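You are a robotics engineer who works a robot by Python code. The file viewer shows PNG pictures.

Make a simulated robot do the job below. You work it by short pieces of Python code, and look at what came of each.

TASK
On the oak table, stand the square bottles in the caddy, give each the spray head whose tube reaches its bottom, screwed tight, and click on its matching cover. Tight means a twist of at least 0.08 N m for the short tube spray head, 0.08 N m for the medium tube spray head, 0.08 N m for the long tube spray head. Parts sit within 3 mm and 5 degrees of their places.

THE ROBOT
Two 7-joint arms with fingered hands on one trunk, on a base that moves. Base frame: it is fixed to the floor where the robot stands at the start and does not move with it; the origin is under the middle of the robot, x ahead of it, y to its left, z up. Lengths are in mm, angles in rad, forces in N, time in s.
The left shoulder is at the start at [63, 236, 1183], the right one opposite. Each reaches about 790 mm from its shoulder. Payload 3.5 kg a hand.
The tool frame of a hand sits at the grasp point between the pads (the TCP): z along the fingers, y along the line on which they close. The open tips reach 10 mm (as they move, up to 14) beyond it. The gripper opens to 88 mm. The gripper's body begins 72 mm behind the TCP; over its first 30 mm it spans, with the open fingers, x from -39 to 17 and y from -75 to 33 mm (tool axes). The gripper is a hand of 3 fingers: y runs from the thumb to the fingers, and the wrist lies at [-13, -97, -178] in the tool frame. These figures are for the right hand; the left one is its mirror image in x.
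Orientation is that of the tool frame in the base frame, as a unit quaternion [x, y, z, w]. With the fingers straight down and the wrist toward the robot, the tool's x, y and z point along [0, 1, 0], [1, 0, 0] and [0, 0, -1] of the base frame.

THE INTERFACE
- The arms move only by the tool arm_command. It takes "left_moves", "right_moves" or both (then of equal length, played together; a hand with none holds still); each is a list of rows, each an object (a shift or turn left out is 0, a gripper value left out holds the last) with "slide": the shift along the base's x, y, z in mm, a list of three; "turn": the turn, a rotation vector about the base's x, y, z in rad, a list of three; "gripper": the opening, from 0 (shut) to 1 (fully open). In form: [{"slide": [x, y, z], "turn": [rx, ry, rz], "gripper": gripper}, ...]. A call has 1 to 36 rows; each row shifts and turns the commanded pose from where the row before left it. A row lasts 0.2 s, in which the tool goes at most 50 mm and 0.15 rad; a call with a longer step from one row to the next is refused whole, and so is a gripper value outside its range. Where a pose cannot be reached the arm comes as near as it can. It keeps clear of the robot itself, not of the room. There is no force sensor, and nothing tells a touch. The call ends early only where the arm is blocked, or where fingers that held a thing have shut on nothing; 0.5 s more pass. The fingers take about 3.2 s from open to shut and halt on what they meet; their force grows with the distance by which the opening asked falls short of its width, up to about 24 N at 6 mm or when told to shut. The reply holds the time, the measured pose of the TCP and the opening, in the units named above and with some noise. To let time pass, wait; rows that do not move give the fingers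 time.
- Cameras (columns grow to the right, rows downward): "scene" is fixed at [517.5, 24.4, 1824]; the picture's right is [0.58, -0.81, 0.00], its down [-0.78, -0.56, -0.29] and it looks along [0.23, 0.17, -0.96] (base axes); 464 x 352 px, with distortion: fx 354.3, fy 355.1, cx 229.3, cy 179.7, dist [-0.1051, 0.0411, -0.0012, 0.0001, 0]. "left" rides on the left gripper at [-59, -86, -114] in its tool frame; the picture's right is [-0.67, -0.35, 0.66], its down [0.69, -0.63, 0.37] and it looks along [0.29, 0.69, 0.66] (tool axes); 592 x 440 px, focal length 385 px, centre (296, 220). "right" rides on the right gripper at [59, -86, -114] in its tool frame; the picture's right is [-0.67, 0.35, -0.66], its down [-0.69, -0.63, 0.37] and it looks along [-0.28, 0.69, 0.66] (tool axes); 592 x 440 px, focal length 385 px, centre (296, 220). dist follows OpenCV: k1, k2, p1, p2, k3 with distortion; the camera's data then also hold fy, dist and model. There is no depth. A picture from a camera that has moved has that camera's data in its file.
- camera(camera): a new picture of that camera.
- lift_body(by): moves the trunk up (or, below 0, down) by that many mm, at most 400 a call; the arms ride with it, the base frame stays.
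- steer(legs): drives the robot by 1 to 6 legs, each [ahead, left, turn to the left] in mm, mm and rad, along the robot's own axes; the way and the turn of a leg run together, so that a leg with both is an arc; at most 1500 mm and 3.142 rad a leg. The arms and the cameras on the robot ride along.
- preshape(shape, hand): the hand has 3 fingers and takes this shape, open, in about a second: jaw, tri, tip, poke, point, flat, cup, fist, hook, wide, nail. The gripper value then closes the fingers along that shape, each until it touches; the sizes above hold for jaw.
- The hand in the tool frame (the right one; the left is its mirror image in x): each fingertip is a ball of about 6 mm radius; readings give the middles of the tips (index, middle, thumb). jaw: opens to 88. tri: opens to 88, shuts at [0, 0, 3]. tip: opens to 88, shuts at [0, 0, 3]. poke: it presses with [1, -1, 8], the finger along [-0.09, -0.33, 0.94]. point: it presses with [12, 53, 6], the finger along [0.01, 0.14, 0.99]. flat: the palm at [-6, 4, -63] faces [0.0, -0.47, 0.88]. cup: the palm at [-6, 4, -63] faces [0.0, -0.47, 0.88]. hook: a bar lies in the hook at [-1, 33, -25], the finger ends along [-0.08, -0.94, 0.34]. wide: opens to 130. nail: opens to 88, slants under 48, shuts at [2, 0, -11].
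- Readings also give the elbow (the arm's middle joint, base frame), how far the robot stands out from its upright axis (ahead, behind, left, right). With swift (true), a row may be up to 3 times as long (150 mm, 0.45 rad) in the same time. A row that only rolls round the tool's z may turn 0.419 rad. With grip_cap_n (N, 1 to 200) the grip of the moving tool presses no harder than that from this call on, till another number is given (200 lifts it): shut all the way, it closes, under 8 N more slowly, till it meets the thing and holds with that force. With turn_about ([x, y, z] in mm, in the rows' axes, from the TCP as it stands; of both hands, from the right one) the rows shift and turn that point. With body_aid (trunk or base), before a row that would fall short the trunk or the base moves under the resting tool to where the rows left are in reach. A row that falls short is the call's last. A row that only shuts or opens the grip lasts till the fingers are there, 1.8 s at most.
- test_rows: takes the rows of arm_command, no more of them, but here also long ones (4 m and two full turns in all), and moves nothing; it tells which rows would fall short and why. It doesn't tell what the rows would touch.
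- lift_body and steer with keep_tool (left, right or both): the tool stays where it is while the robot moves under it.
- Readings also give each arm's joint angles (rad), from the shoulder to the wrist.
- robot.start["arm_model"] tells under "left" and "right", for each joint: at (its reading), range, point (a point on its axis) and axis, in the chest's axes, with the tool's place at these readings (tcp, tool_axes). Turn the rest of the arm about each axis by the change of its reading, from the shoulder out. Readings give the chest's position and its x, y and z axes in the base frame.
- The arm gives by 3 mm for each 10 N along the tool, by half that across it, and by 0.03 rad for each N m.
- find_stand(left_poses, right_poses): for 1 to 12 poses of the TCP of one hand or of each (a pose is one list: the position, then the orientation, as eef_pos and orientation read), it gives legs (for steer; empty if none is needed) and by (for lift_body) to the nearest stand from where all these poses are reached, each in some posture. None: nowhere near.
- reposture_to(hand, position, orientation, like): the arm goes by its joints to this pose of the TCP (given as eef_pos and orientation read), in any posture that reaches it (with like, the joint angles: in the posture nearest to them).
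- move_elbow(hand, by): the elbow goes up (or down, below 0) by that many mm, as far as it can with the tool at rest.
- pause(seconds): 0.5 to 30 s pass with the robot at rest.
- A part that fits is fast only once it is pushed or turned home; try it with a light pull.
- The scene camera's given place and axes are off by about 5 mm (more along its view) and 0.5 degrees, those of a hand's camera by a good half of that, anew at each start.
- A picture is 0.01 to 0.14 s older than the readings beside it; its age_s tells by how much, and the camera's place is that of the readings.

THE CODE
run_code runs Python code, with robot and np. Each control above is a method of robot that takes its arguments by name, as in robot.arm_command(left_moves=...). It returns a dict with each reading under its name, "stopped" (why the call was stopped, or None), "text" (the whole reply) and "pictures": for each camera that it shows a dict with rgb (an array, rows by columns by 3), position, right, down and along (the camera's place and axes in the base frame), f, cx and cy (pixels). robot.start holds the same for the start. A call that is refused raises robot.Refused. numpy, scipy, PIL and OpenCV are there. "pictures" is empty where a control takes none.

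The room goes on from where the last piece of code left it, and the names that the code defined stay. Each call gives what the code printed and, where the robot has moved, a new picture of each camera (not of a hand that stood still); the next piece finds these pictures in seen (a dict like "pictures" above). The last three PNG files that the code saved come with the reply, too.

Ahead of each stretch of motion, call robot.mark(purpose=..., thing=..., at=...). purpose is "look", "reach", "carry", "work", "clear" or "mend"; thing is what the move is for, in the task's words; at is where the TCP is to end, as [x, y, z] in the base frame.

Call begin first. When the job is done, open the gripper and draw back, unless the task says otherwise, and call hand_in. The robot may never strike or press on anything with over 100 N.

Request:
begin()

```text
The code runs in /workdir/runs/start0.
time: 0.0
left_eef_pos: [391.3, 257.9, 1153.5]
left_orientation: [0.707, 0.707, -0.002, 0.001]
left_gripper_width: 87.4
left_shape: jaw
left_fingertips: [[-4.5, 49.1, 2.2], [9.3, 50.3, 2.7], [0.0, -49.3, 1.5]]
left_joint angles: [1.274, 1.634, -0.553, 2.372, 2.101, -1.834, 1.702]
left_elbow: [161.4, 510.8, 1258.4]
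right_eef_pos: [548.7, -142.2, 1093.1]
right_orientation: [0.707, 0.707, -0.002, 0.0]
right_gripper_width: 87.7
right_shape: jaw
right_fingertips: [[5.1, 49.1, 2.1], [-9.8, 49.5, 2.7], [-0.5, -50.1, 1.0]]
right_joint angles: [1.148, -0.248, 0.372, 1.824, 0.717, -2.731, 0.993]
right_elbow: [298.6, -119.9, 1029.1]
trunk travel left (down, up): [-252.0, 203.0]
robot x, y, heading: [0.8, -0.9, -0.0]
stands out: [613.0, 230.0, 578.0, 317.0]
chest position: [7.6, 0.9, 1175.6]
chest axes: [[0.9936, -0.0001, -0.1128], [0.0, 1.0, -0.0013], [0.1128, 0.0013, 0.9936]]
at 0 s; pictures: scene, right, left
```

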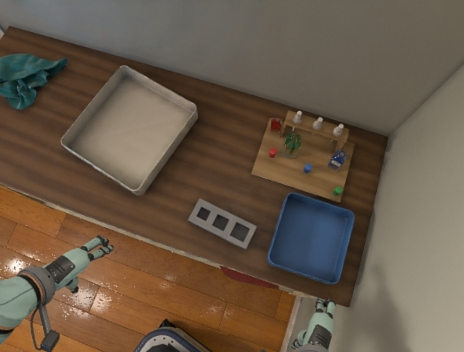

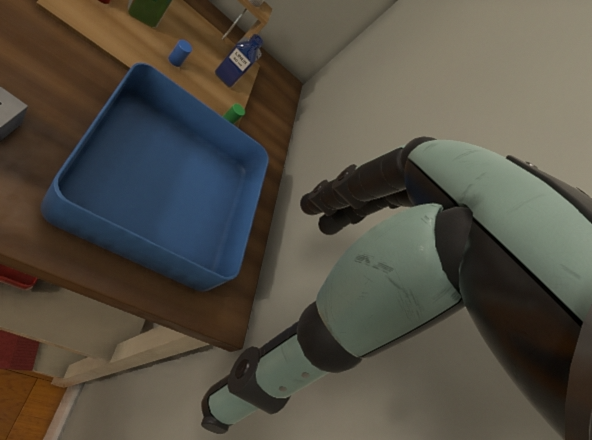

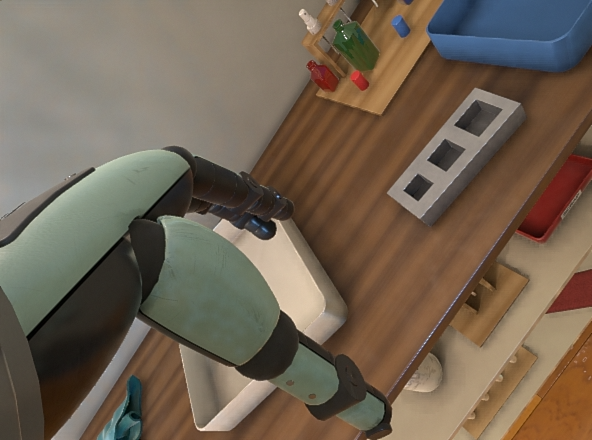

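```python
import cv2, json
from PIL import Image
S=robot.start
print(S.keys())
for k,p in S['pictures'].items():
    print(k,{a:(b if a!='rgb' else b.shape) for a,b in p.items()})
print(json.dumps(S['arm_model'],default=lambda x:np.array(x).tolist()))
def crop(p,box,s,name):
    im=p['rgb'] if isinstance(p,dict) else p
    x0,y0,x1,y1=box
    c=cv2.resize(im[y0:y1,x0:x1],None,fx=s,fy=s,interpolation=cv2.INTER_CUBIC)
    Image.fromarray(c).save(name)
crop(S['pictures']['scene'],(170,90,390,310),5,'a.png')
crop(S['pictures']['left'],(280,0,592,240),4,'b.png')
crop(S['pictures']['right'],(0,0,320,240),4,'c.png')
```

```text
dict_keys(['stopped', 'text', 'time', 'left_eef_pos', 'left_orientation', 'left_gripper_width', 'left_shape', 'left_fingertips', 'left_joint angles', 'left_elbow', 'right_eef_pos', 'right_orientation', 'right_gripper_width', 'right_shape', 'right_fingertips', 'right_joint angles', 'right_elbow', 'trunk travel left (down, up)', 'robot x, y, heading', 'stands out', 'chest position', 'chest axes', 'pictures', 'arm_model'])
scene {'position': array([ 517.5,   24.4, 1824. ]), 'right': array([ 0.5828, -0.8126,  0.    ]), 'down': array([-0.7782, -0.5581, -0.288 ]), 'along': array([ 0.2341,  0.1679, -0.9576]), 'f': 354.3, 'cx': 229.3, 'cy': 179.7, 'fy': 355.1, 'dist': array([-1.051e-01,  4.110e-02, -1.200e-03,  1.000e-04,  0.000e+00]), 'model': 'radial', 'age_s': 0.039, 'rgb': (352, 464, 3)}
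right {'position': array([ 462.6,  -83.9, 1205.9]), 'right': array([ 0.3499, -0.6699,  0.6548]), 'down': array([-0.6296, -0.6858, -0.3651]), 'along': array([ 0.6936, -0.2845, -0.6618]), 'f': 384.6, 'cx': 296.0, 'cy': 220.0, 'age_s': 0.029, 'rgb': (440, 592, 3)}
left {'position': array([ 305.3,  199.2, 1268.4]), 'right': array([-0.3492, -0.6717, -0.6534]), 'down': array([-0.6304,  0.6843, -0.3666]), 'along': array([ 0.6933,  0.2839, -0.6624]), 'f': 384.6, 'cx': 296.0, 'cy': 220.0, 'age_s': 0.046, 'rgb': (440, 592, 3)}
{"left": {"at": [1.27322, 1.63433, -0.55327, 2.37173, 2.10155, -1.83399, 1.70152], "range": [[-1.15192, 2.96706], [-0.40143, 2.56563], [-2.56563, 2.56563], [0.03491, 2.51327], [-2.86234, 2.86234], [-2.86234, 2.86234], [-3.00197, 3.00197]], "point": [[36.7, 171.5, 1.2], [55.6, 234.7, 14.7], [75.8, 320.4, 34.9], [144.1, 511.4, 99.3], [196.1, 441.6, 139.7], [264.6, 266.6, 189.6], [302.5, 266.7, 149.8]], "axis": [[0.0009, -0.955, -0.2967], [0.2907, -0.2837, 0.9138], [-0.2232, -0.9488, -0.2235], [0.6388, 0.0308, -0.7687], [-0.3522, 0.9001, -0.2566], [-0.967, 0.112, -0.2288], [-0.689, -0.0017, 0.7248]], "slides": [false, false, false, false, false, false, false], "tcp": [381.1, 254.3, 24.0], "tool_axes": [[-0.0011, 1.0, 0.0013], [0.9935, 0.0009, 0.114], [0.114, 0.0014, -0.9935]]}, "right": {"at": [1.14825, -0.24871, 0.37123, 1.82474, 0.71663, -2.73196, 0.99327], "range": [[-1.15192, 2.96706], [-0.40143, 2.56563], [-2.56563, 2.56563], [0.03491, 2.51327], [-2.86234, 2.86234], [-2.86234, 2.86234], [-3.00197, 3.00197]], "point": [[36.7, -174.5, 0.7], [54.8, -238.4, 11.9], [125.3, -202.7, -32.0], [305.5, -121.3, -110.4], [362.3, -125.9, -33.2], [428.2, -158.1, 146.8], [466.1, -158.1, 107.0]], "axis": [[-0.0007, -0.9557, 0.2943], [-0.4076, -0.2685, -0.8728], [0.7795, 0.3956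, -0.4857], [0.2953, -0.9159, -0.2719], [0.3389, -0.1657, 0.9261], [0.8704, -0.4729, 0.1369], [0.6892, 0.001, -0.7246]], "slides": [false, false, false, false, false, false, false], "tcp": [544.8, -145.2, -18.7], "tool_axes": [[0.0, 1.0, 0.0014], [0.9935, -0.0002, 0.1143], [0.1143, 0.0014, -0.9934]]}}
at 0 s; pictures: a.png, b.png, c.png
```

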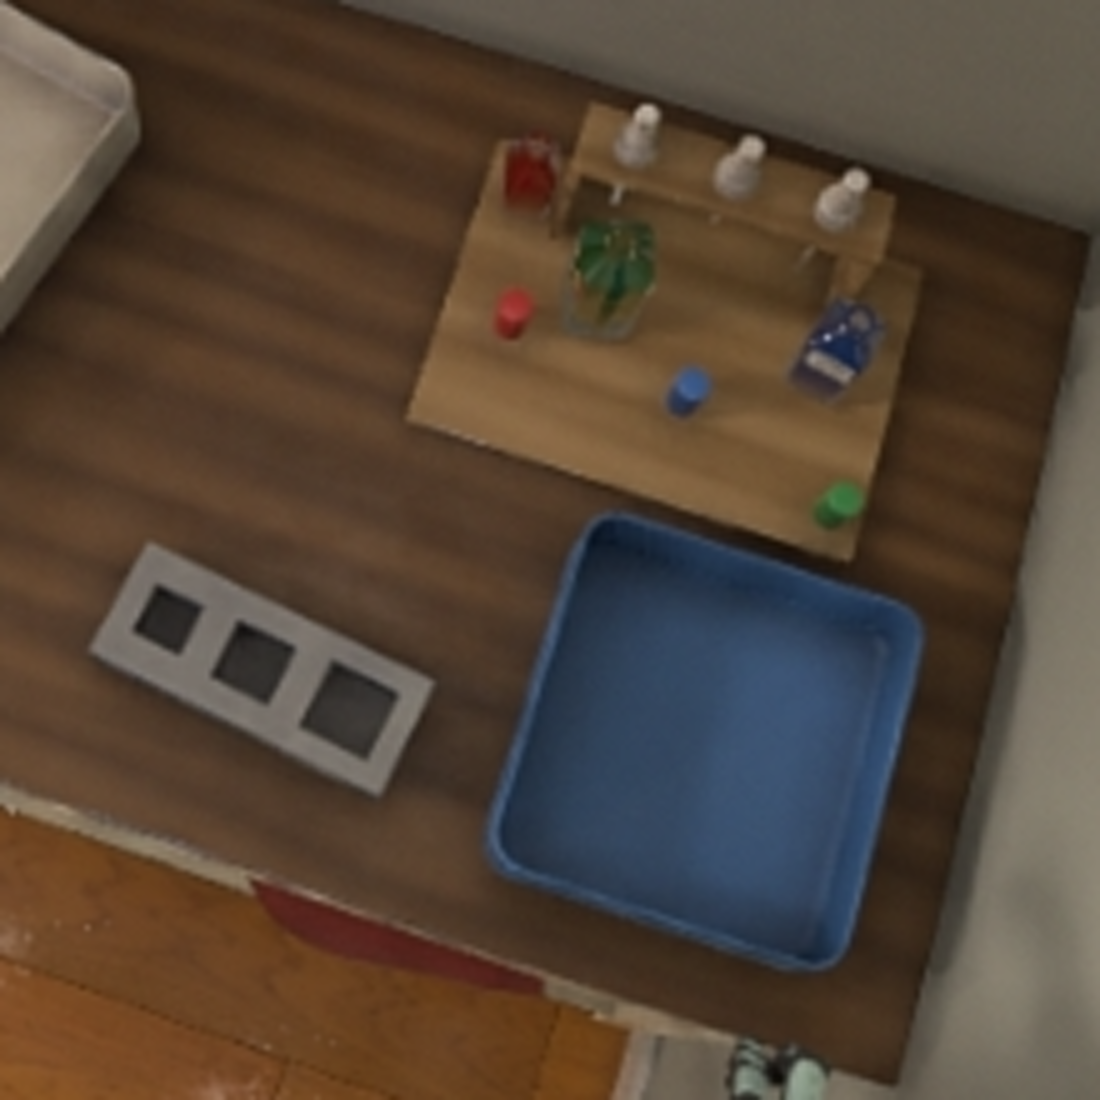

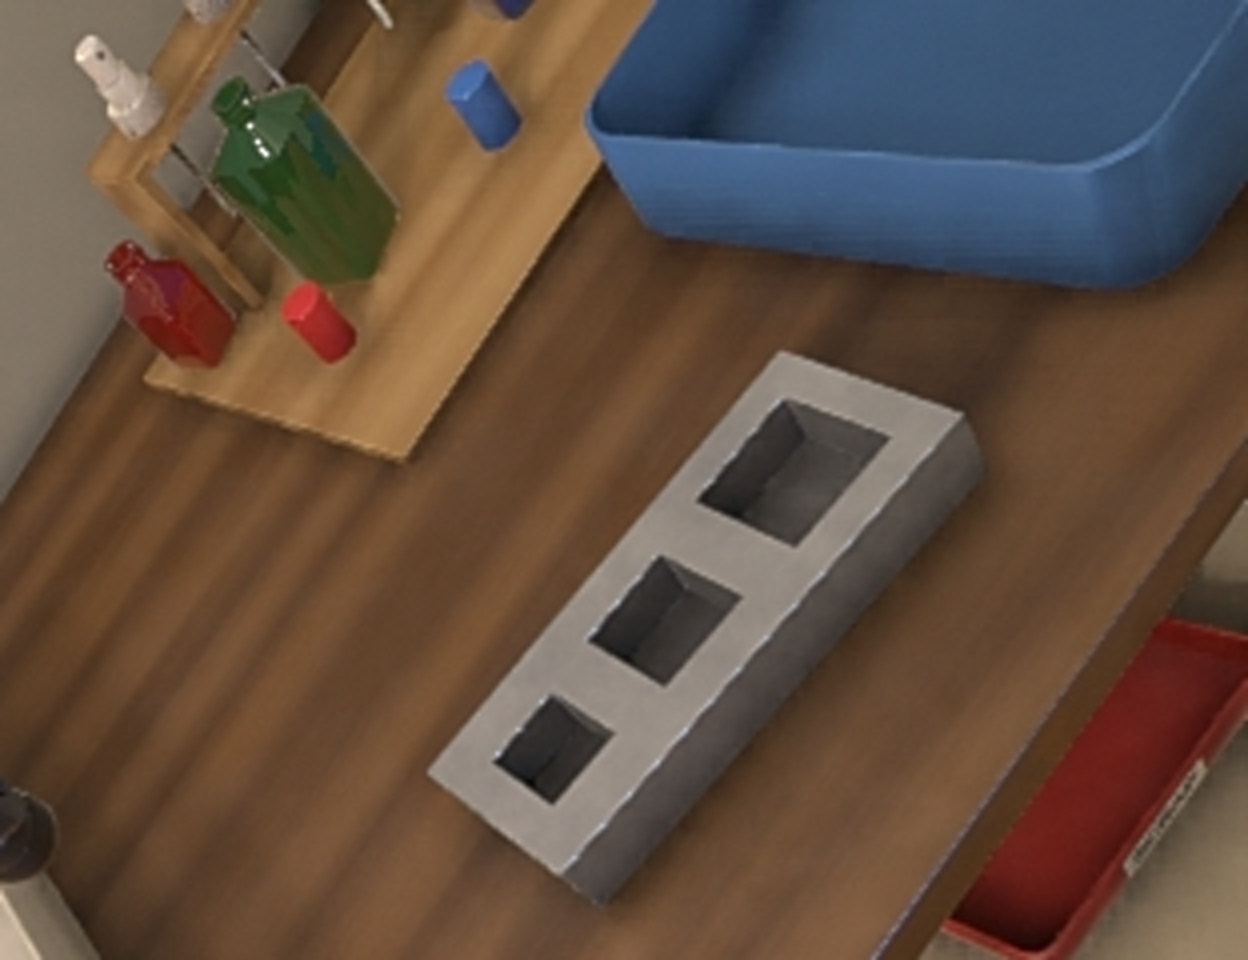

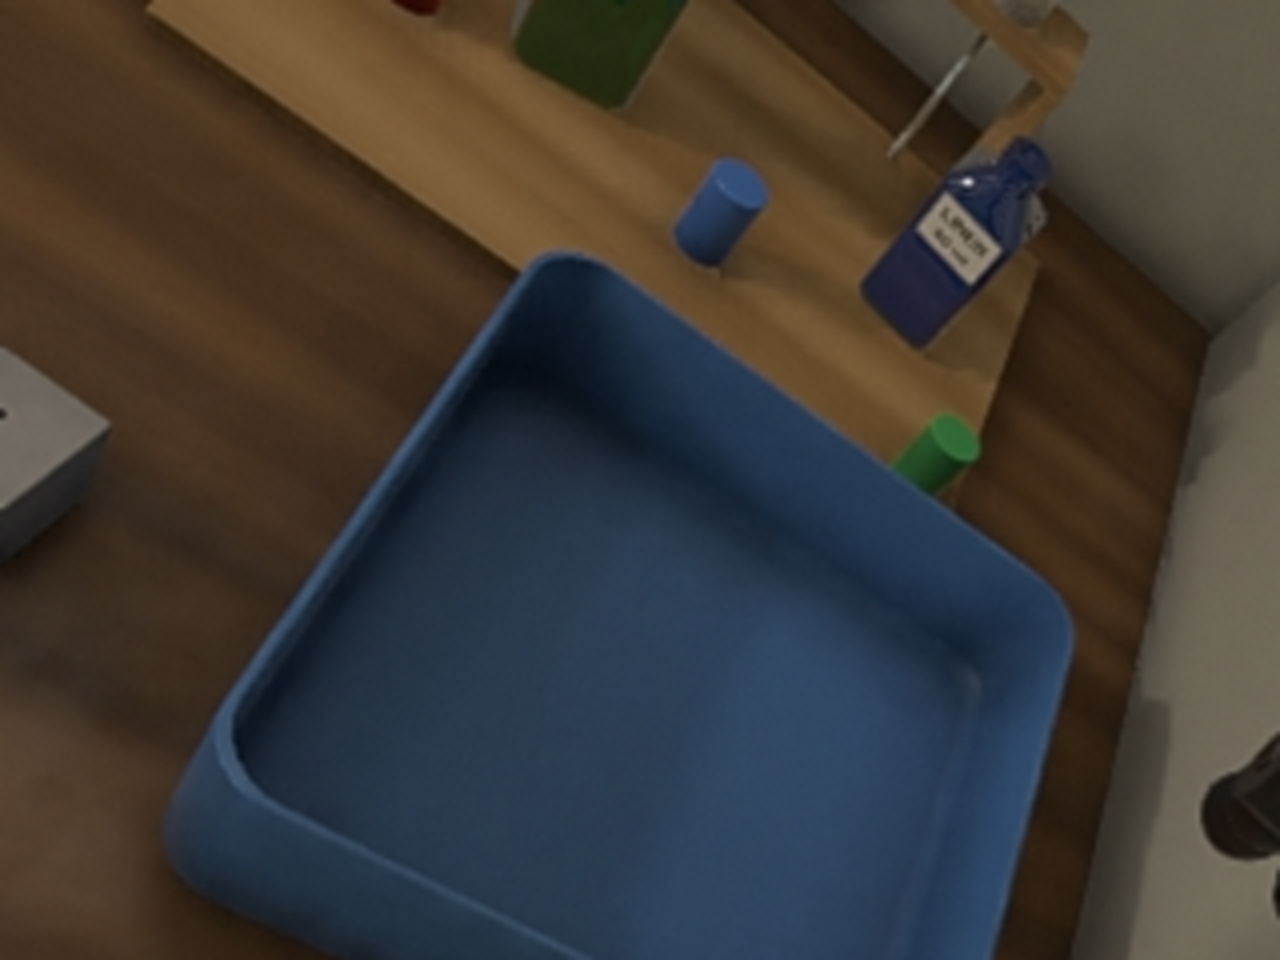

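```python
from scipy.spatial.transform import Rotation as Rot
from scipy.optimize import least_squares
np.set_printoptions(precision=2,suppress=True,linewidth=160)
def Kd(p):
    K=np.array([[p['f'],0,p['cx']],[0,p.get('fy',p['f']),p['cy']],[0,0,1.]])
    return K,np.array(p.get('dist',np.zeros(5)),float)
def Rc(p):
    M=np.array([p['right'],p['down'],p['along']]).T
    U,_,V=np.linalg.svd(M); return U@V
def ray(p,uv):
    K,d=Kd(p)
    n=cv2.undistortPoints(np.array([[uv]],float),K,d)[0,0]
    v=Rc(p)@np.array([n[0],n[1],1]); return np.array(p['position'],float),v/np.linalg.norm(v)
def proj(p,X):
    X=np.atleast_2d(np.array(X,float)); K,d=Kd(p)
    c=(X-p['position'])@Rc(p)
    return cv2.projectPoints(c,np.zeros(3),np.zeros(3),K,d)[0][:,0]
def onz(p,uv,z):
    o,v=ray(p,uv); return o+v*(z-o[2])/v[2]
def tri(obs):
    A=np.zeros((3,3));b=np.zeros(3);L=[]
    for p,uv in obs:
        o,v=ray(p,uv);M=np.eye(3)-np.outer(v,v);A+=M;b+=M@o;L.append((M,o))
    X=np.linalg.solve(A,b)
    return X,[round(float(np.linalg.norm(M@(X-o))),1) for M,o in L]
def uncrop(box,s,xy): return ((xy[0]+.5)/s-.5+box[0],(xy[1]+.5)/s-.5+box[1])
def avg(cam,n=8):
    ps=[robot.camera(camera=cam)['pictures'][cam] for _ in range(n)]
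    p=dict(ps[-1]); p['rgb']=np.clip(np.mean([q['rgb'].astype(float) for q in ps],0)+.5,0,255).astype(np.uint8)
    for k in ['position','right','down','along']: p[k]=np.mean([q[k] for q in ps],0)
    return p
sc0=avg('scene',12); l0=avg('left'); r0=avg('right')
a=lambda x,y:uncrop((170,90),5,(x,y)); b=lambda x,y:uncrop((280,0),4,(x,y)); c=lambda x,y:uncrop((0,0),4,(x,y))
pts={'cad_bl':[(sc0,a(150,541)),(l0,b(428,772))],'cad_fl':[(sc0,a(89,650)),(l0,b(563,875))],'cad_fr':[(sc0,a(381,796)),(l0,b(965,413))],
'cad_br':[(sc0,a(435,682)),(l0,b(782,350)),(r0,c(110,425))],
'board_fl':[(sc0,a(406,418)),(l0,b(405,458)),(r0,c(148,8))],
'redcov':[(sc0,a(516,303)),(l0,b(302,301))],'bluecov':[(sc0,a(692,383)),(l0,b(468,80)),(r0,c(741,183))],'greencov':[(sc0,a(845,498)),(r0,c(955,438))],
'head1':[(sc0,a(648,114)),(l0,b(88,45))],'blueneck':[(sc0,a(861,320)),(r0,c(1030,158))],'greenneck':[(sc0,a(620,232)),(l0,b(230,94))],'redneck':[(sc0,a(538,150)),(l0,b(121,254))]}
for k,v in pts.items(): print(k,*tri(v))
print(robot.camera(camera='scene')['text'])
crop(sc0,(245,95,365,205),9,'a.png')
```

```text
cad_bl [666.4  238.94 832.16] [2.8, 2.8]
cad_fl [595.34 228.5  833.19] [2.6, 2.6]
cad_fr [626.12  46.98 827.12] [2.6, 2.6]
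cad_br [695.85  58.81 831.18] [2.8, 2.2, 2.0]
board_fl [821.49 162.98 808.28] [1.8, 2.0, 2.2]
redcov [908.58 145.45 838.9 ] [0.4, 0.4]
bluecov [926.91  32.94 841.19] [0.7, 1.7, 2.0]
greencov [917.96 -76.99 843.74] [0.6, 0.6]
head1 [999.93 133.42 950.06] [0.3, 0.3]
blueneck [990.81 -25.98 898.19] [0.6, 0.6]
greenneck [949.08 110.27 910.86] [2.0, 2.0]
redneck [979.58 183.79 882.25] [1.5, 1.5]
taken
at 0 s; pictures: a.png
```

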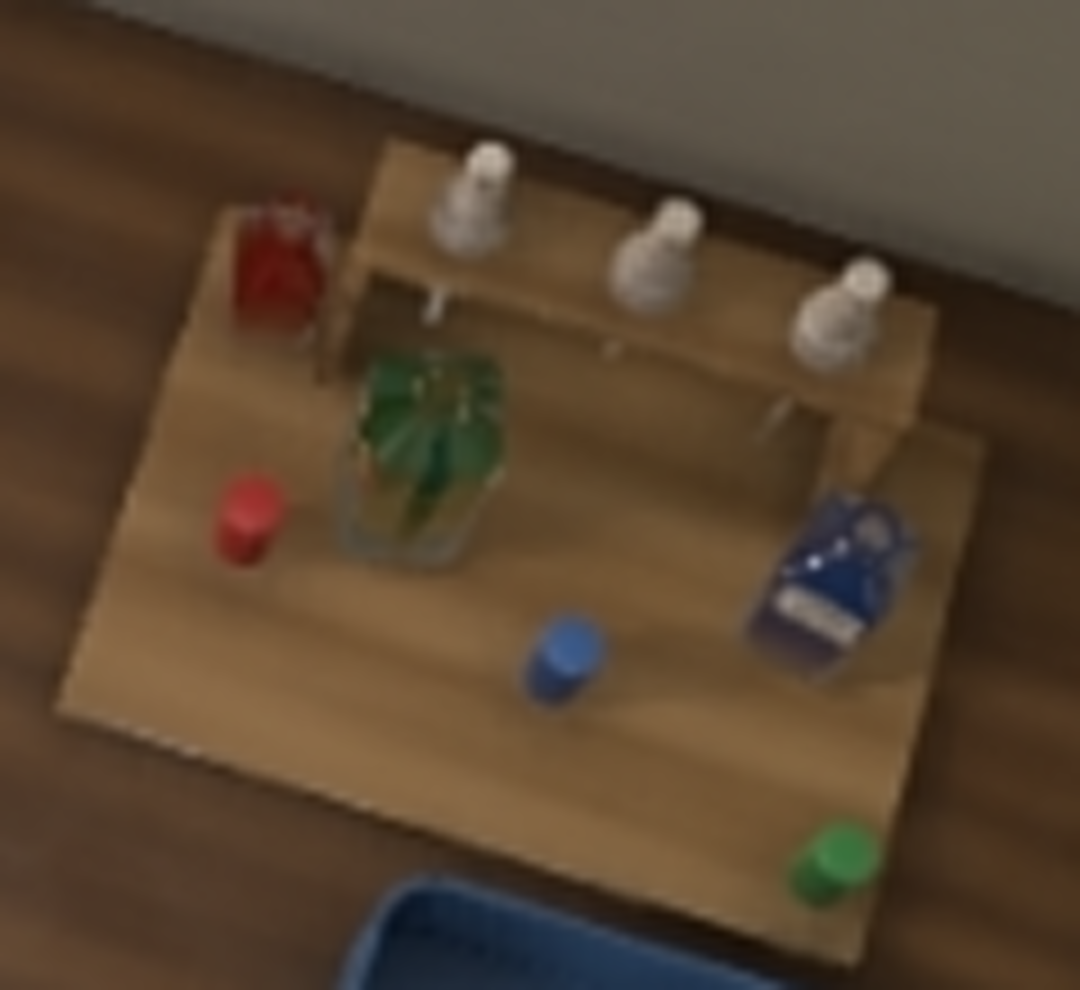

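```python
for n,xy in dict(tfr=a(897,1083),tbr=a(1090,235),tf1=a(0,780),tf2=(0,186),tb1=a(340,0),tbl=(10,27)).items(): print(n,onz(sc0,xy,800))
print(tri([(sc0,a(897,1083)),(r0,(243,349))]),tri([(sc0,a(1090,235)),(r0,c(1210,338))]))
print('bin',tri([(sc0,a(600,518)),(r0,c(555,255)),(l0,b(590,120))]))
# top-down map
def topmap(p,z,x0,x1,y0,y1,s):
    xs=np.arange(x1,x0,-1/s); ys=np.arange(y1,y0,-1/s)
    X,Y=np.meshgrid(xs,ys,indexing='ij')
    uv=proj(p,np.c_[X.ravel(),Y.ravel(),np.full(X.size,z)]).reshape(*X.shape,2).astype(np.float32)
    return cv2.remap(p['rgb'],uv[...,0],uv[...,1],cv2.INTER_CUBIC)
m=topmap(sc0,800,100,1300,-500,1000,0.8).copy()
for x in range(100,1301,100):
    cv2.line(m,(0,int((1300-x)*.8)),(1200,int((1300-x)*.8)),(255,255,0),1);cv2.putText(m,str(x),(0,int((1300-x)*.8)),0,.5,(255,255,255))
for y in range(-500,1001,100):
    cv2.line(m,(int((1000-y)*.8),0),(int((1000-y)*.8),1000),(255,255,0),1);cv2.putText(m,str(y),(int((1000-y)*.8),15),0,.5,(255,255,255))
Image.fromarray(m).save('a.png')
crop(sc0,(0,0,464,352),3,'b.png')
```

```text
tfr [ 663.4  -281.65  800.  ]
tbr [1179.79 -124.37  800.  ]
tf1 [507.04 228.32 800.  ]
tf2 [333.08 773.77 800.  ]
tb1 [1034.53  361.63  800.  ]
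tbl [ 772.34 1198.05  800.  ]
(array([ 663.79, -280.76,  800.05]), [0.9, 0.9]) (array([1180.52, -124.82,  798.95]), [0.3, 0.3])
bin (array([819.54,  33.95, 860.27]), [1.8, 1.3, 0.6])
at 0 s; pictures: a.png, b.png
```

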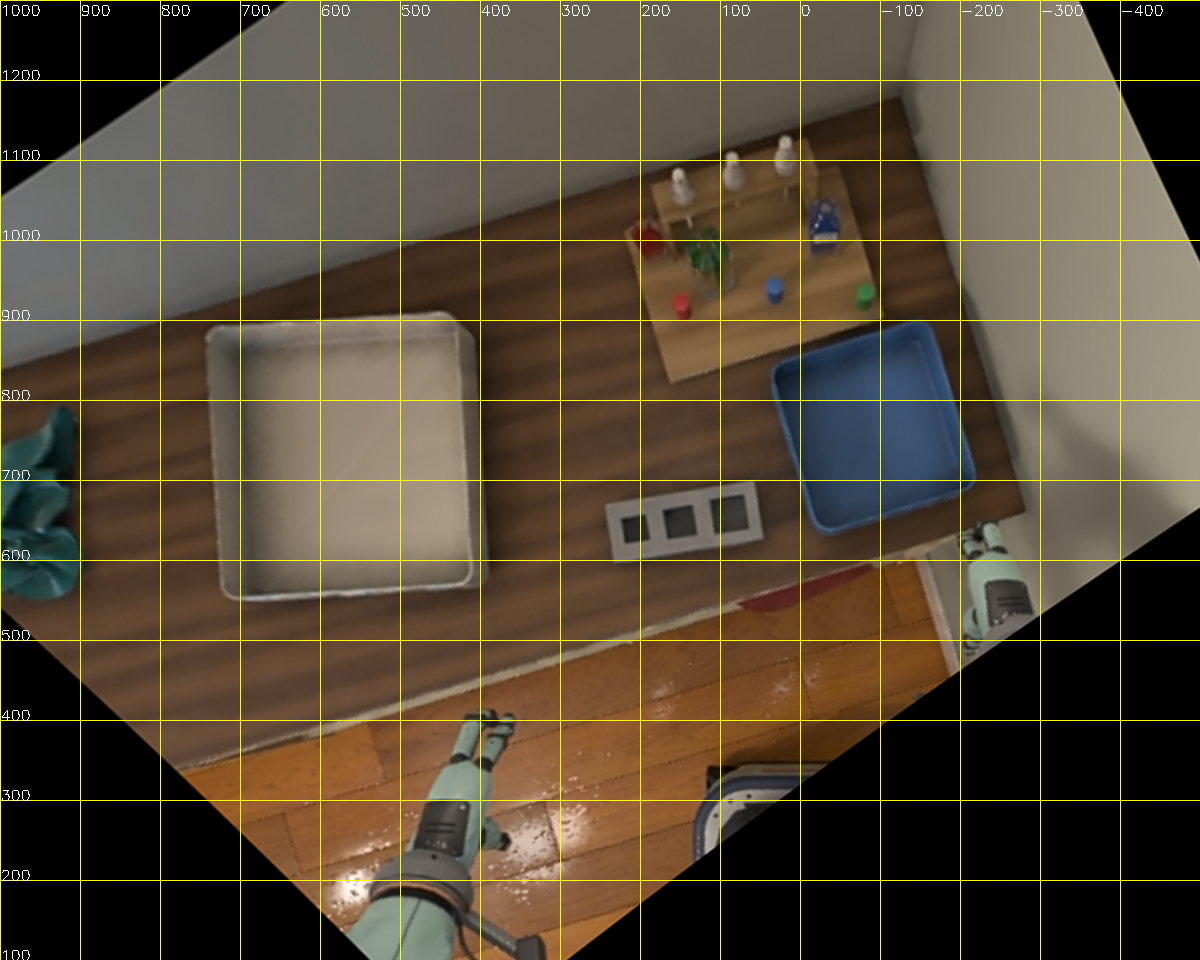

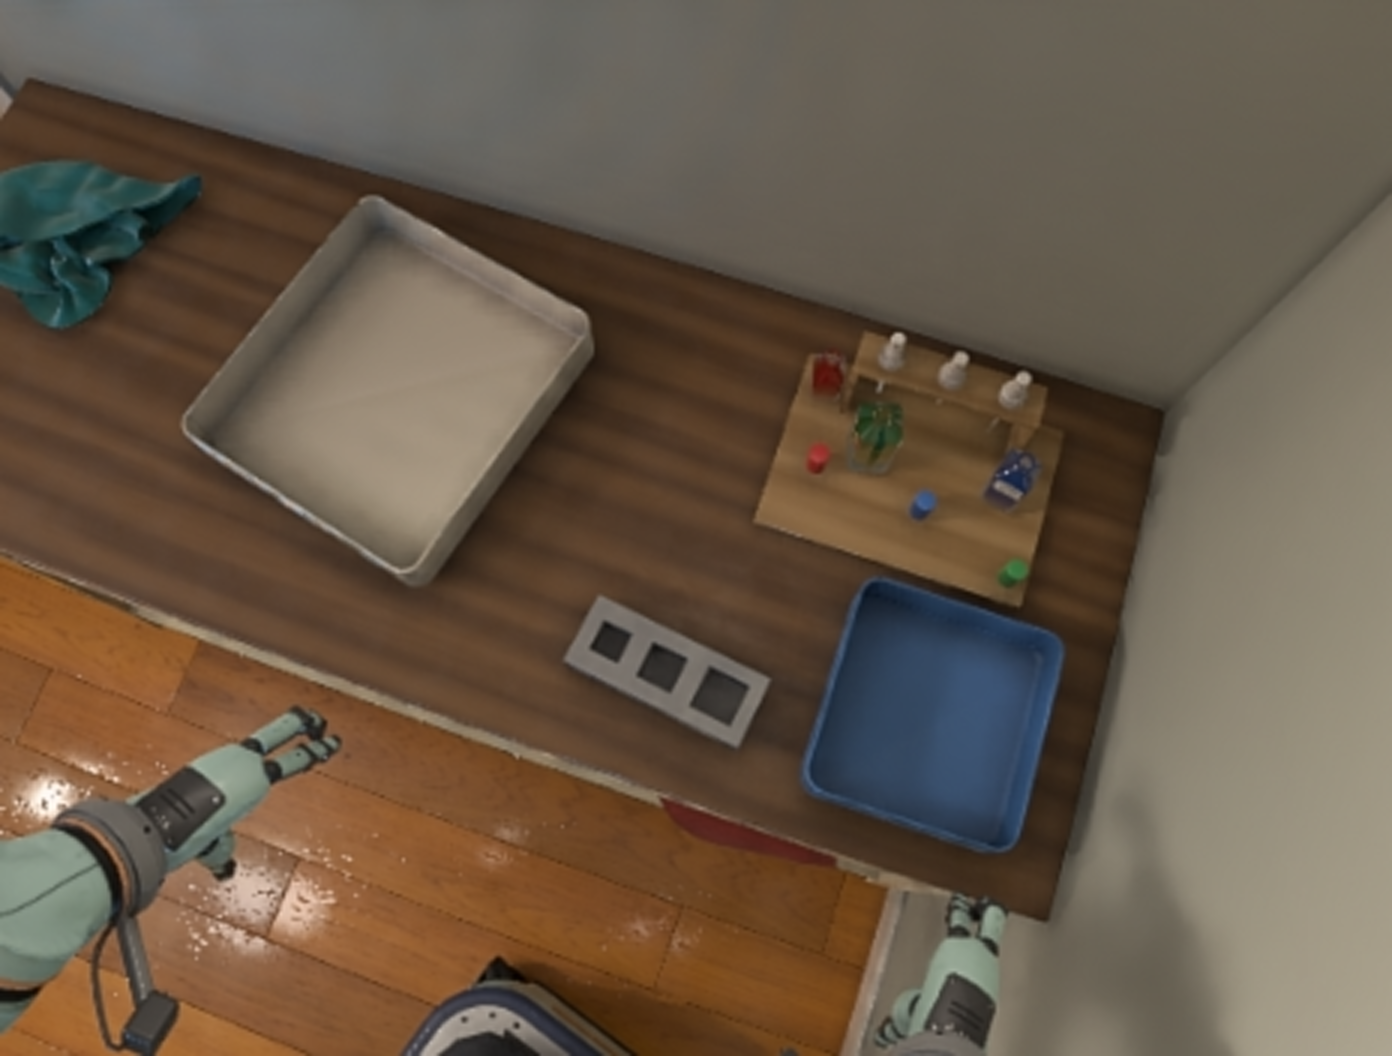

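```python
TH=np.arctan2(156.5,516.6); U=np.array([np.cos(TH),np.sin(TH),0]); V=np.array([-np.sin(TH),np.cos(TH),0]); O=np.array([663.5,-281,0])
def T2B(u,v,z=0): return O+u*U+v*V+np.array([0,0,z])
def B2T(p): d=np.array(p,float)-O; return np.array([d@U,d@V,d[2]])
R0=np.array([[0,1,0],[1,0,0],[0,0,-1.]]).T
def Rz(a): return Rot.from_rotvec([0,0,a]).as_matrix()
def down(yaw): return Rz(yaw)@R0
def q(R): return Rot.from_matrix(R).as_quat().tolist()
print(TH)
P=[[1000,133,930],[1037,12,930],[1037,12,1040],[991,-26,865],[980,184,850],[918,-77,830],[640,200,880],[655,90,920]]
print(robot.find_stand(right_poses=[p+q(down(TH)) for p in P]))
def testpath(hand,poses,start=None):
    st=start or S
    p=np.array(st[hand+'_eef_pos']);R=Rot.from_quat(st[hand+'_orientation']).as_matrix()
    rows=[]
    for pp,RR in poses:
        rows.append({'slide':(np.array(pp)-p).tolist(),'turn':Rot.from_matrix(RR@R.T).as_rotvec().tolist()});p=np.array(pp,float);R=RR
    return robot.test_rows(**{hand+'_moves':rows})
for pos in ([370,-190,920],[370,-100,920],[420,-150,920]):
  for sg in (1,-1):
    r=testpath('right',[(pos,down(sg*0.2*i)) for i in range(16)])
    print(pos,sg,r['text'][:500])
```

```text
0.2941539754096516
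{'stopped': None, 'text': 'legs: [[300.0, -75.0, 0.0], [0.0, 0.0, 0.524]]\nby: -100.0', 'legs': [[300.0, -75.0, 0.0], [0.0, 0.0, 0.524]], 'by': -100.0, 'pictures': {}}
[370, -190, 920] 1 right hand would fall short: row 1, 2, 3, 4, 5, 6, 7, 8, 9, 10, 11, 12, 13, 14, 15, 16 (row 1: the arm would meet the robot's body; short by 219.0 mm and 0.0 rad; another posture of the arm reaches the last pose; with body_aid the robot looks for a place from which the rows are in reach)
right fingertips at the last pose, as now bent (base frame): [[319.0, -189.0, 919.0], [320.0, -175.0, 918.0], [418.0, -198.0, 920.0]]
[370, -190, 920] -1 right hand would fall short: row 1, 2, 3, 4, 5, 6, 7, 8, 9, 10, 11, 12, 13, 14, 15, 16 (row 1: the arm would meet the robot's body; short by 219.0 mm and 0.0 rad; another posture of the arm reaches the last pose; with body_aid the robot looks for a place from which the rows are in reach)
right fingertips at the last pose, as now bent (base frame): [[321.0, -203.0, 919.0], [318.0, -189.0, 918.0], [418.0, -184.0, 920.0]]
[370, -100, 920] 1 right hand would fall short: row 1, 2, 3, 4, 5, 6, 7, 8, 9, 10, 11, 12, 13, 14, 15, 16 (row 1: the arm would meet the robot's body; short by 202.0 mm and 0.0 rad; another posture of the arm reaches the last pose; with body_aid the robot looks for a place from which the rows are in reach)
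right fingertips at the last pose, as now bent (base frame): [[319.0, -99.0, 919.0], [320.0, -85.0, 918.0], [418.0, -108.0, 920.0]]
[370, -100, 920] -1 right hand would fall short: row 1, 2, 3, 4, 5, 6, 7, 8, 9, 10, 11, 12, 13, 14, 15, 16 (row 1: the arm would meet the robot's body; short by 202.0 mm and 0.0 rad; another posture of the arm reaches the last pose; with body_aid the robot looks for a place from which the rows are in reach)
right fingertips at the last pose, as now bent (base frame): [[321.0, -113.0, 919.0], [318.0, -99.0, 918.0], [418.0, -94.0, 920.0]]
[420, -150, 920] 1 every row is in reach
right fingertips at the last pose, as now bent (base frame): [[369.0, -149.0, 919.0], [370.0, -135.0, 918.0], [468.0, -158.0, 920.0]]
[420, -150, 920] -1 right hand would fall short: row 6, 7, 8, 9, 10, 11, 12, 13, 14, 15, 16 (row 6: the arm would meet the robot's body; short by 1.0 mm and 0.244 rad; another posture of the arm reaches the last pose; with body_aid the robot looks for a place from which the rows are in reach)
right fingertips at the last pose, as now bent (base frame): [[371.0, -163.0, 919.0], [368.0, -149.0, 918.0], [468.0, -144.0, 920.0]]
at 0 s; pictures: scene
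```

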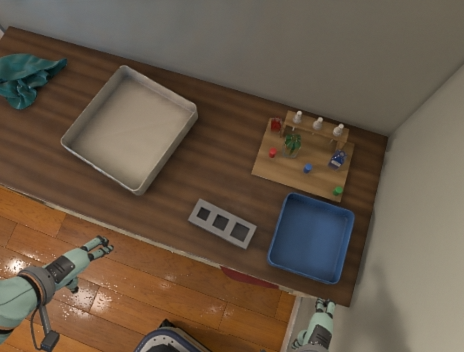

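```python
for uv in [(885/3,890/3),(845/3,1050/3),(900/3,895/3),(862/3,1050/3)]:
    print([B2T(onz(sc0,uv,z)) for z in (0,80,100)])
for uv in [(40,438),(68,388),(60,438),(80,388)]:
    print('r',[B2T(onz(r0,uv,z)) for z in (0,80,100)])
for uv in [(497/3,960/3),(520/3,985/3),(630/3,1054/3),(440/3,1005/3),(402/3,1054/3)]:
    print('base',[onz(sc0,uv,z) for z in (50,200,300)])
AM=S['arm_model']
def fk(hand,qq):
    m=AM[hand]; R=np.eye(3); t=np.zeros(3); pts=[]
    for i in range(7):
        p=np.array(m['point'][i]); ax=np.array(m['axis'][i]); ax=ax/np.linalg.norm(ax)
        pts.append(R@p+t)
        Ri=Rot.from_rotvec(ax*(qq[i]-m['at'][i])).as_matrix()
        t=R@(p-Ri@p)+t; R=R@Ri
    return R@np.array(m['tcp'])+t, R@np.array(m['tool_axes']).T, np.array(pts)
for x in range(680,900,20):
    r=testpath('right',[([x,-236,930],down(0))]); print(x,r['text'].split('\n')[0][:260])
crop(sc0,(100,270,360,352),5,'a.png')
crop(l0,(0,0,592,440),2,'b.png')
crop(r0,(0,0,592,440),2,'c.png')
```

```text
[array([0.58, 8.  , 0.  ]), array([-1.69, 22.33, 80.  ]), array([ -2.26,  25.91, 100.  ])]
[array([-258.85,   -1.96,    0.  ]), array([-249.75,   12.8 ,   80.  ]), array([-247.47,   16.49,  100.  ])]
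[array([  0.64, -17.98,   0.  ]), array([-1.63, -2.52, 80.  ]), array([ -2.2 ,   1.35, 100.  ])]
[array([-250.38,  -27.97,    0.  ]), array([-241.64,  -12.07,   80.  ]), array([-239.46,   -8.09,  100.  ])]
r [array([-104.21,   17.97,    0.  ]), array([-106.26,   33.15,   80.  ]), array([-106.77,   36.95,  100.  ])]
r [array([12.32,  7.47,  0.  ]), array([ 2.54, 23.35, 80.  ]), array([  0.09,  27.32, 100.  ])]
r [array([-96.44, -24.82,   0.  ]), array([-99. ,  -6.8,  80. ]), array([-99.65,  -2.29, 100.  ])]
r [array([ 19.3 , -20.15,   0.  ]), array([ 9.06, -2.43, 80.  ]), array([  6.5,   2. , 100. ])]
base [array([209.07, 175.85,  50.  ]), array([235.15, 163.04, 200.  ]), array([252.53, 154.51, 300.  ])]
base [array([200.74, 123.25,  50.  ]), array([227.53, 114.89, 200.  ]), array([245.38, 109.32, 300.  ])]
base [array([220.17, -77.97,  50.  ]), array([245.31, -69.31, 200.  ]), array([262.07, -63.54, 300.  ])]
base [array([101.39, 206.75,  50.  ]), array([136.58, 191.33, 200.  ]), array([160.03, 181.05, 300.  ])]
base [array([  8.05, 209.39,  50.  ]), array([ 51.13, 193.75, 200.  ]), array([ 79.85, 183.32, 300.  ])]
680 every row is in reach
700 every row is in reach
720 every row is in reach
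740 every row is in reach
760 right hand would fall short: row 1 (row 1: the arm is stretched; short by 16.0 mm and 0.0 rad; the last pose is in reach with the trunk moved by -150.0 mm; with body_aid the robot looks for a place from which the rows are in reach)
780 right hand would fall short: row 1 (row 1: the arm is stretched; short by 39.0 mm and 0.0 rad; the last pose is in reach with the trunk moved by -200.0 mm; with body_aid the robot looks for a place from which the rows are in reach)
800 right hand would fall short: row 1 (row 1: the arm is stretched; short by 62.0 mm and 0.0 rad; the last pose is in reach with the trunk moved by -150.0 mm; with body_aid the robot looks for a place from which the rows are in reach)
820 right hand would fall short: row 1 (row 1: the arm is stretched; short by 85.0 mm and 0.0 rad; the last pose is in reach with the trunk moved by -200.0 mm; with body_aid the robot looks for a place from which the rows are in reach)
840 right hand would fall short: row 1 (row 1: the arm is stretched; short by 106.0 mm and 0.0 rad; no clear posture reaches the last pose from here; it does with the base 100.0 mm ahead and 0.0 to the left and the trunk moved by -150.0; with body_aid the robot lo
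860 right hand would fall short: row 1 (row 1: the arm is stretched; short by 126.0 mm and 0.0 rad; no clear posture reaches the last pose from here; it does with the base 100.0 mm ahead and 0.0 to the left and the trunk moved by -150.0; with body_aid the robot lo
880 right hand would fall short: row 1 (row 1: the arm is stretched; short by 148.0 mm and 0.0 rad; no clear posture reaches the last pose from here; it does with the base 200.0 mm ahead and 0.0 to the left; with body_aid the robot looks for a place from which the
at 0 s; pictures: scene, a.png, b.png, c.png
```

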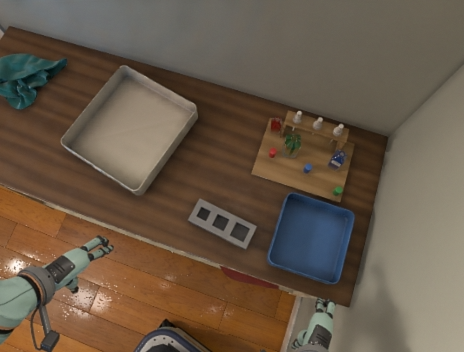

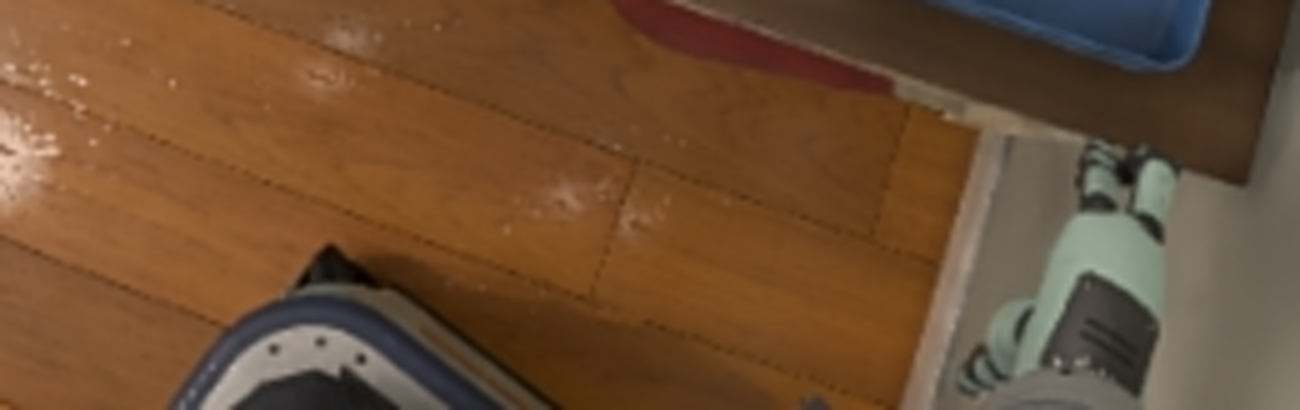

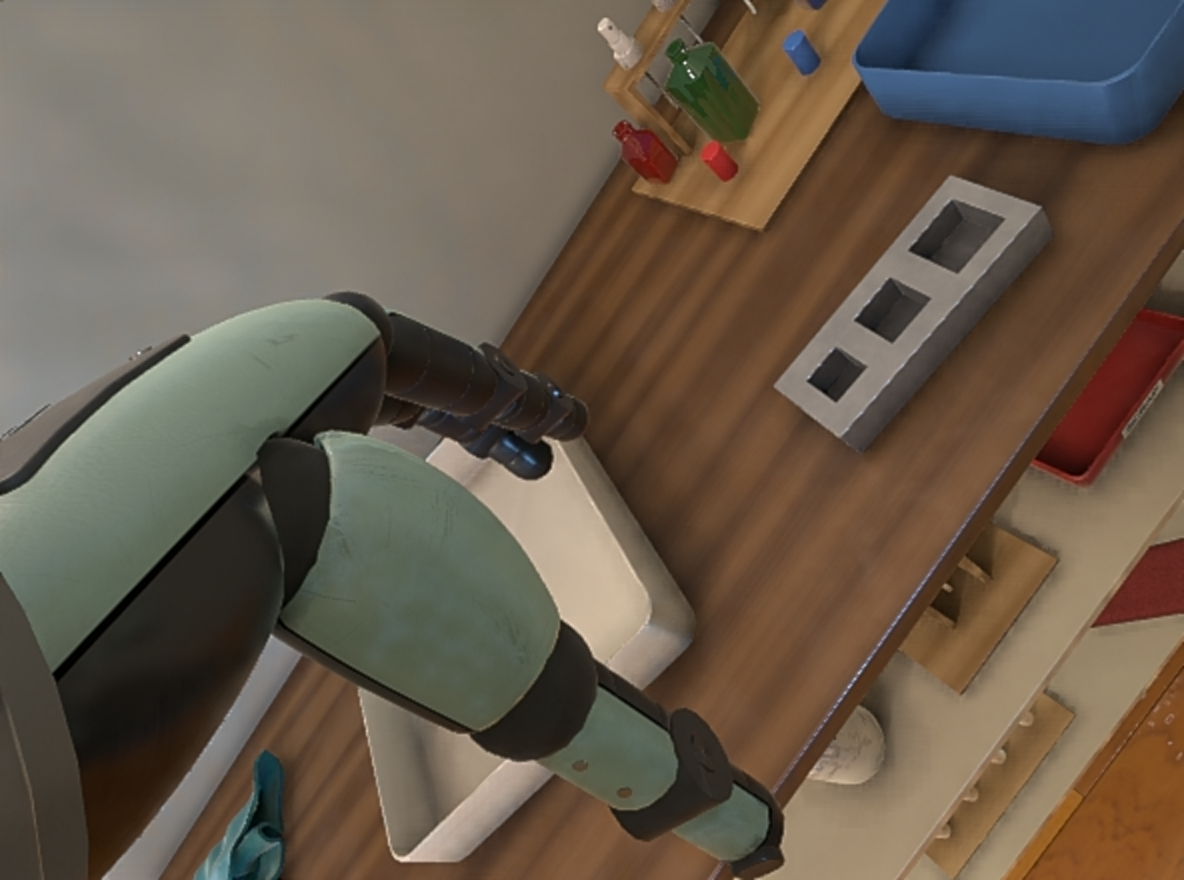

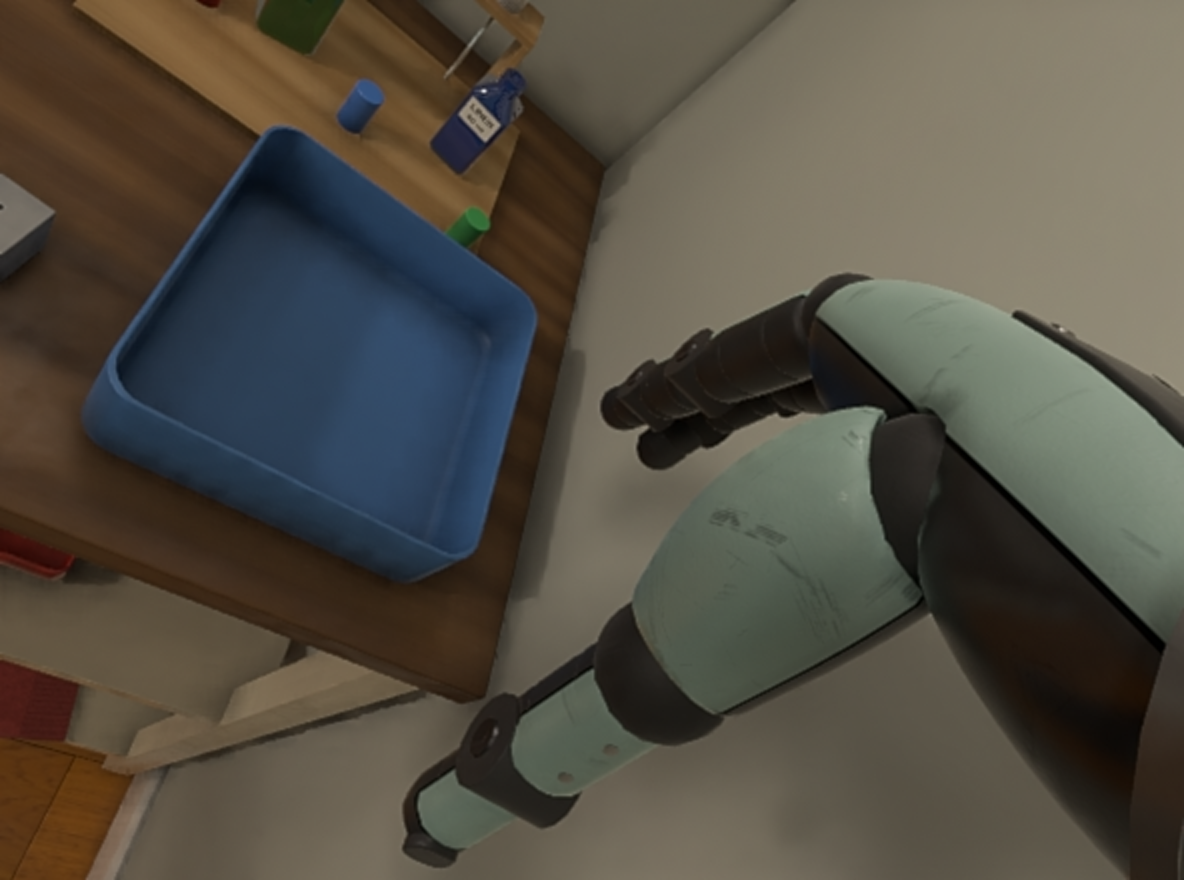

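```python
def rel(stand,pT,yawT):
    u,v,h=stand
    d=Rz(-h)@np.array([pT[0]-u,pT[1]-v,pT[2]]); return d.tolist(),down(yawT-h)
for nm,p in dict(h1=tri(pts['head1'])[0],h2=onz(sc0,uncrop((245,95),9,(680,220)),950),h3=onz(sc0,uncrop((245,95),9,(868,280)),950)).items(): print(nm,p,B2T(p))
CP=np.array(S['chest position']);CA=np.array(S['chest axes']).T
def ikfam(hand,p,R,CP=CP,CA=CA,n=40,seed=0):
    rng=np.random.default_rng(seed); rg=np.array(AM[hand]['range']); out=[]
    pc=CA.T@(np.array(p)-CP); Rcc=CA.T@R
    def f(x):
        t,RR,_=fk(hand,x); return np.r_[(t-pc)/200,Rot.from_matrix(RR@Rcc.T).as_rotvec()]
    for i in range(n):
        s=least_squares(f,rng.uniform(rg[:,0],rg[:,1]),bounds=(rg[:,0],rg[:,1]),max_nfev=40)
        if s.cost<1e-5: out.append((s.x,CA@fk(hand,s.x)[2][3]+CP))
    return out
for stand in [(-310,592,0.3),(-280,610,0.15)]:
    seq=[((386,291,950),0.3),((386,291,875),0.3),((386,291,980),0.3),((107,355,950),-0.12),((107,355,870),-0.12),((107,355,980),-0.12),
     ((387,149,980),-.25),((387,149,865),-.25),((387,149,1000),-.25),((107,412,1000),-.12),((107,412,860),-.12),((107,412,960),-.12),
     ((437,353,960),0.2),((437,353,850),0.2),((437,353,980),0.2),((115,465,960),-.12),((115,465,850),-.12),((115,465,980),-.12),
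     ((442,172,1000),-.1),((442,172,925),-.1),((442,172,1040),-.1),((107,355,1040),2.6),((107,355,920),2.6),((107,355,920),1.3),((107,355,920),0),((107,355,920),-.5),((107,355,920),-1),((107,355,920),-1.5),((107,355,920),-2)]
    print(stand,testpath('right',[rel(stand,*s) for s in seq])['text'].split('\n')[0])
```

```text
h1 [999.93 133.42 950.06] [442.13 299.08 950.06]
h2 [1017.11   76.26  950.  ] [442.   239.39 950.  ]
h3 [1034.07   19.07  950.  ] [441.65 179.74 950.  ]
Traceback (most recent call last):
  File "code6", line 21, in <module>
    print(stand,testpath('right',[rel(stand,*s) for s in seq])['text'].split('\n')[0])
                ~~~~~~~~^^^^^^^^^^^^^^^^^^^^^^^^^^^^^^^^^^^^^^
  File "code4", line 18, in testpath
    return robot.test_rows(**{hand+'_moves':rows})
           ~~~~~~~~~~~~~~~^^^^^^^^^^^^^^^^^^^^^^^^
Refused: row 21 goes too far
at 0 s; pictures: scene
```

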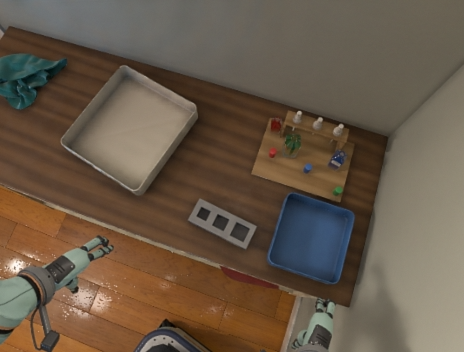

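```python
for stand in [(-310,592,0.3),(-280,610,0.15)]:
    print(stand,testpath('right',[rel(stand,*s) for s in seq[:18]])['text'].split('\n')[0])
    print(stand,testpath('right',[rel(stand,*s) for s in seq[18:]])['text'].split('\n')[0])
stand=(-310,592,0.3)
for s in [seq[1],seq[4],seq[16],seq[19],seq[21],seq[23],((115,465,830),-.12)]:
    F=ikfam('right',*rel(stand,*s),n=14)
    print(s)
    for x,e in sorted(F,key=lambda t:t[1][2]): print('   ',x,Rz(stand[2])@e+[stand[0],stand[1],0])
```

```text
(-310, 592, 0.3) right hand would fall short: row 4, 6, 7, 8, 9, 10, 11, 12, 13, 14, 15, 16, 17, 18 (row 4: joint 4 at its end (1 is at the shoulder); short by 28.0 mm and 0.035 rad; another posture of the arm reaches the last pose; with body_aid the robot looks for a place from which the rows are in reach)
(-310, 592, 0.3) right hand would fall short: row 4, 5, 9, 10, 11 (row 4: joint 5 at its end (1 is at the shoulder); short by 92.0 mm and 0.646 rad; another posture of the arm reaches the last pose; with body_aid the robot looks for a place from which the rows are in reach)
(-280, 610, 0.15) right hand would fall short: row 4, 5, 6, 10, 11, 12, 16, 18 (row 4: joint 4 at its end (1 is at the shoulder); short by 28.0 mm and 0.035 rad; another posture of the arm reaches the last pose; with body_aid the robot looks for a place from which the rows are in reach)
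(-280, 610, 0.15) right hand would fall short: row 4, 5, 7, 8, 9, 10, 11 (row 4: joint 5 at its end (1 is at the shoulder); short by 92.0 mm and 0.646 rad; another posture of the arm reaches the last pose; with body_aid the robot looks for a place from which the rows are in reach)
((386, 291, 875), 0.3)
    [ 0.57  0.78  0.14  1.22 -2.77  1.42  2.54] [  15.03  235.12 1000.3 ]
    [ 0.58  1.   -0.2   1.22  1.36 -1.19  0.3 ] [  15.21  195.78 1042.62]
    [ 0.93  1.34 -1.1   1.24  1.68 -0.69  0.33] [  35.9   174.19 1145.1 ]
((107, 355, 870), -0.12)
    [ 1.75 -0.4   2.49  2.51  0.18 -1.59 -1.18] [  -4.13  628.27 1132.31]
    [ 1.81 -0.33  2.56  2.5   2.4   1.55  0.94] [   9.67  621.84 1151.86]
    [ 1.81 -0.32  2.57  2.5   0.17 -1.55 -1.3 ] [  11.22  620.94 1153.98]
    [-1.15  2.32  0.49  2.42  0.62 -1.17  2.67] [   3.99  186.17 1281.22]
    [-0.97  2.56  0.22  2.43  0.5  -1.09  2.96] [  29.98  247.71 1313.94]
((115, 465, 850), -0.12)
    [ 0.43  1.03 -0.8   2.4   2.7   2.08 -2.28] [ -21.02  179.29 1018.42]
    [ 0.98  1.23 -1.44  2.42  0.99 -1.86  2.59] [  49.8   194.86 1123.05]
((442, 172, 925), -0.1)
    [ 0.95  1.16 -0.64  0.69 -2.15  1.03  2.94] [  60.43  208.63 1123.61]
    [ 0.96  1.16 -0.67  0.69 -2.13  1.02  2.95] [  60.5   208.16 1125.37]
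    [ 1.08  1.24 -1.07  0.7   1.81 -0.88  0.33] [  63.19  205.83 1149.61]
    [1.56 0.71 2.39 0.69 1.45 0.92 1.99] [ 119.86  332.49 1176.89]
    [ 1.6   0.77  2.56  0.69 -1.42 -0.84 -0.69] [ 118.38  324.04 1189.24]
    [ 1.48  1.23 -2.14  0.69 -0.82  0.58  2.89] [  80.94  229.8  1200.39]
((107, 355, 1040), 2.6)
    [ 2.   -0.02  2.03  1.92 -0.    2.56 -1.71] [  59.75  566.45 1251.76]
    [ 2.13  0.07  2.19  1.92 -1.36 -2.29 -2.89] [  54.99  554.05 1294.63]
    [ 2.21  0.13  2.28  1.92  0.15  2.15 -1.27] [  51.6   542.47 1319.05]
    [ 2.41  1.64 -2.54  1.9  -1.12  1.71  0.55] [ -22.13  164.12 1324.72]
    [-0.55  2.32  0.36  1.81 -0.9   1.68  0.42] [ -30.34  192.14 1343.36]
    [-0.47  2.44  0.18  1.81 -0.75  1.62  0.32] [ -29.01  217.75 1366.31]
((107, 355, 920), 1.3)
    [ 1.66 -0.01  2.13  2.22  0.08 -2.81 -1.65] [  79.95  540.68 1149.1 ]
    [ 1.78  0.07  2.25  2.21 -0.3  -2.45 -2.01] [  88.91  530.72 1189.06]
    [-0.92  1.88  0.52  2.13 -1.05  0.56  2.  ] [ -90.79  105.81 1257.28]
    [ 1.77  1.97 -2.24  2.21 -1.12  0.54  1.98] [ -86.97  108.37 1263.93]
    [ 1.71  1.97 -2.17  2.21 -1.11  0.53  1.98] [ -86.52  108.62 1264.64]
    [ 0.34  1.97 -0.8   2.21 -0.9   0.48  1.9 ] [ -80.83  114.53 1275.52]
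    [-0.44  2.25 -0.18  2.16 -2.86 -0.37 -1.86] [ -47.48  166.66 1330.9 ]
    [-0.57  2.51 -0.23  2.15 -2.1  -0.55 -2.44] [ -16.42  227.71 1361.7 ]
((115, 465, 830), -0.12)
    [ 0.03  0.43 -0.31  2.34  0.59 -2.07  1.55] [-155.41  264.65  893.65]
    [ 0.11  0.65 -0.45  2.34  0.72 -2.09  1.81] [-114.09  222.5   924.04]
    [ 0.68  1.15 -1.15  2.37  0.92 -1.92  2.44] [  17.19  182.66 1066.4 ]
at 0 s; pictures: scene
```

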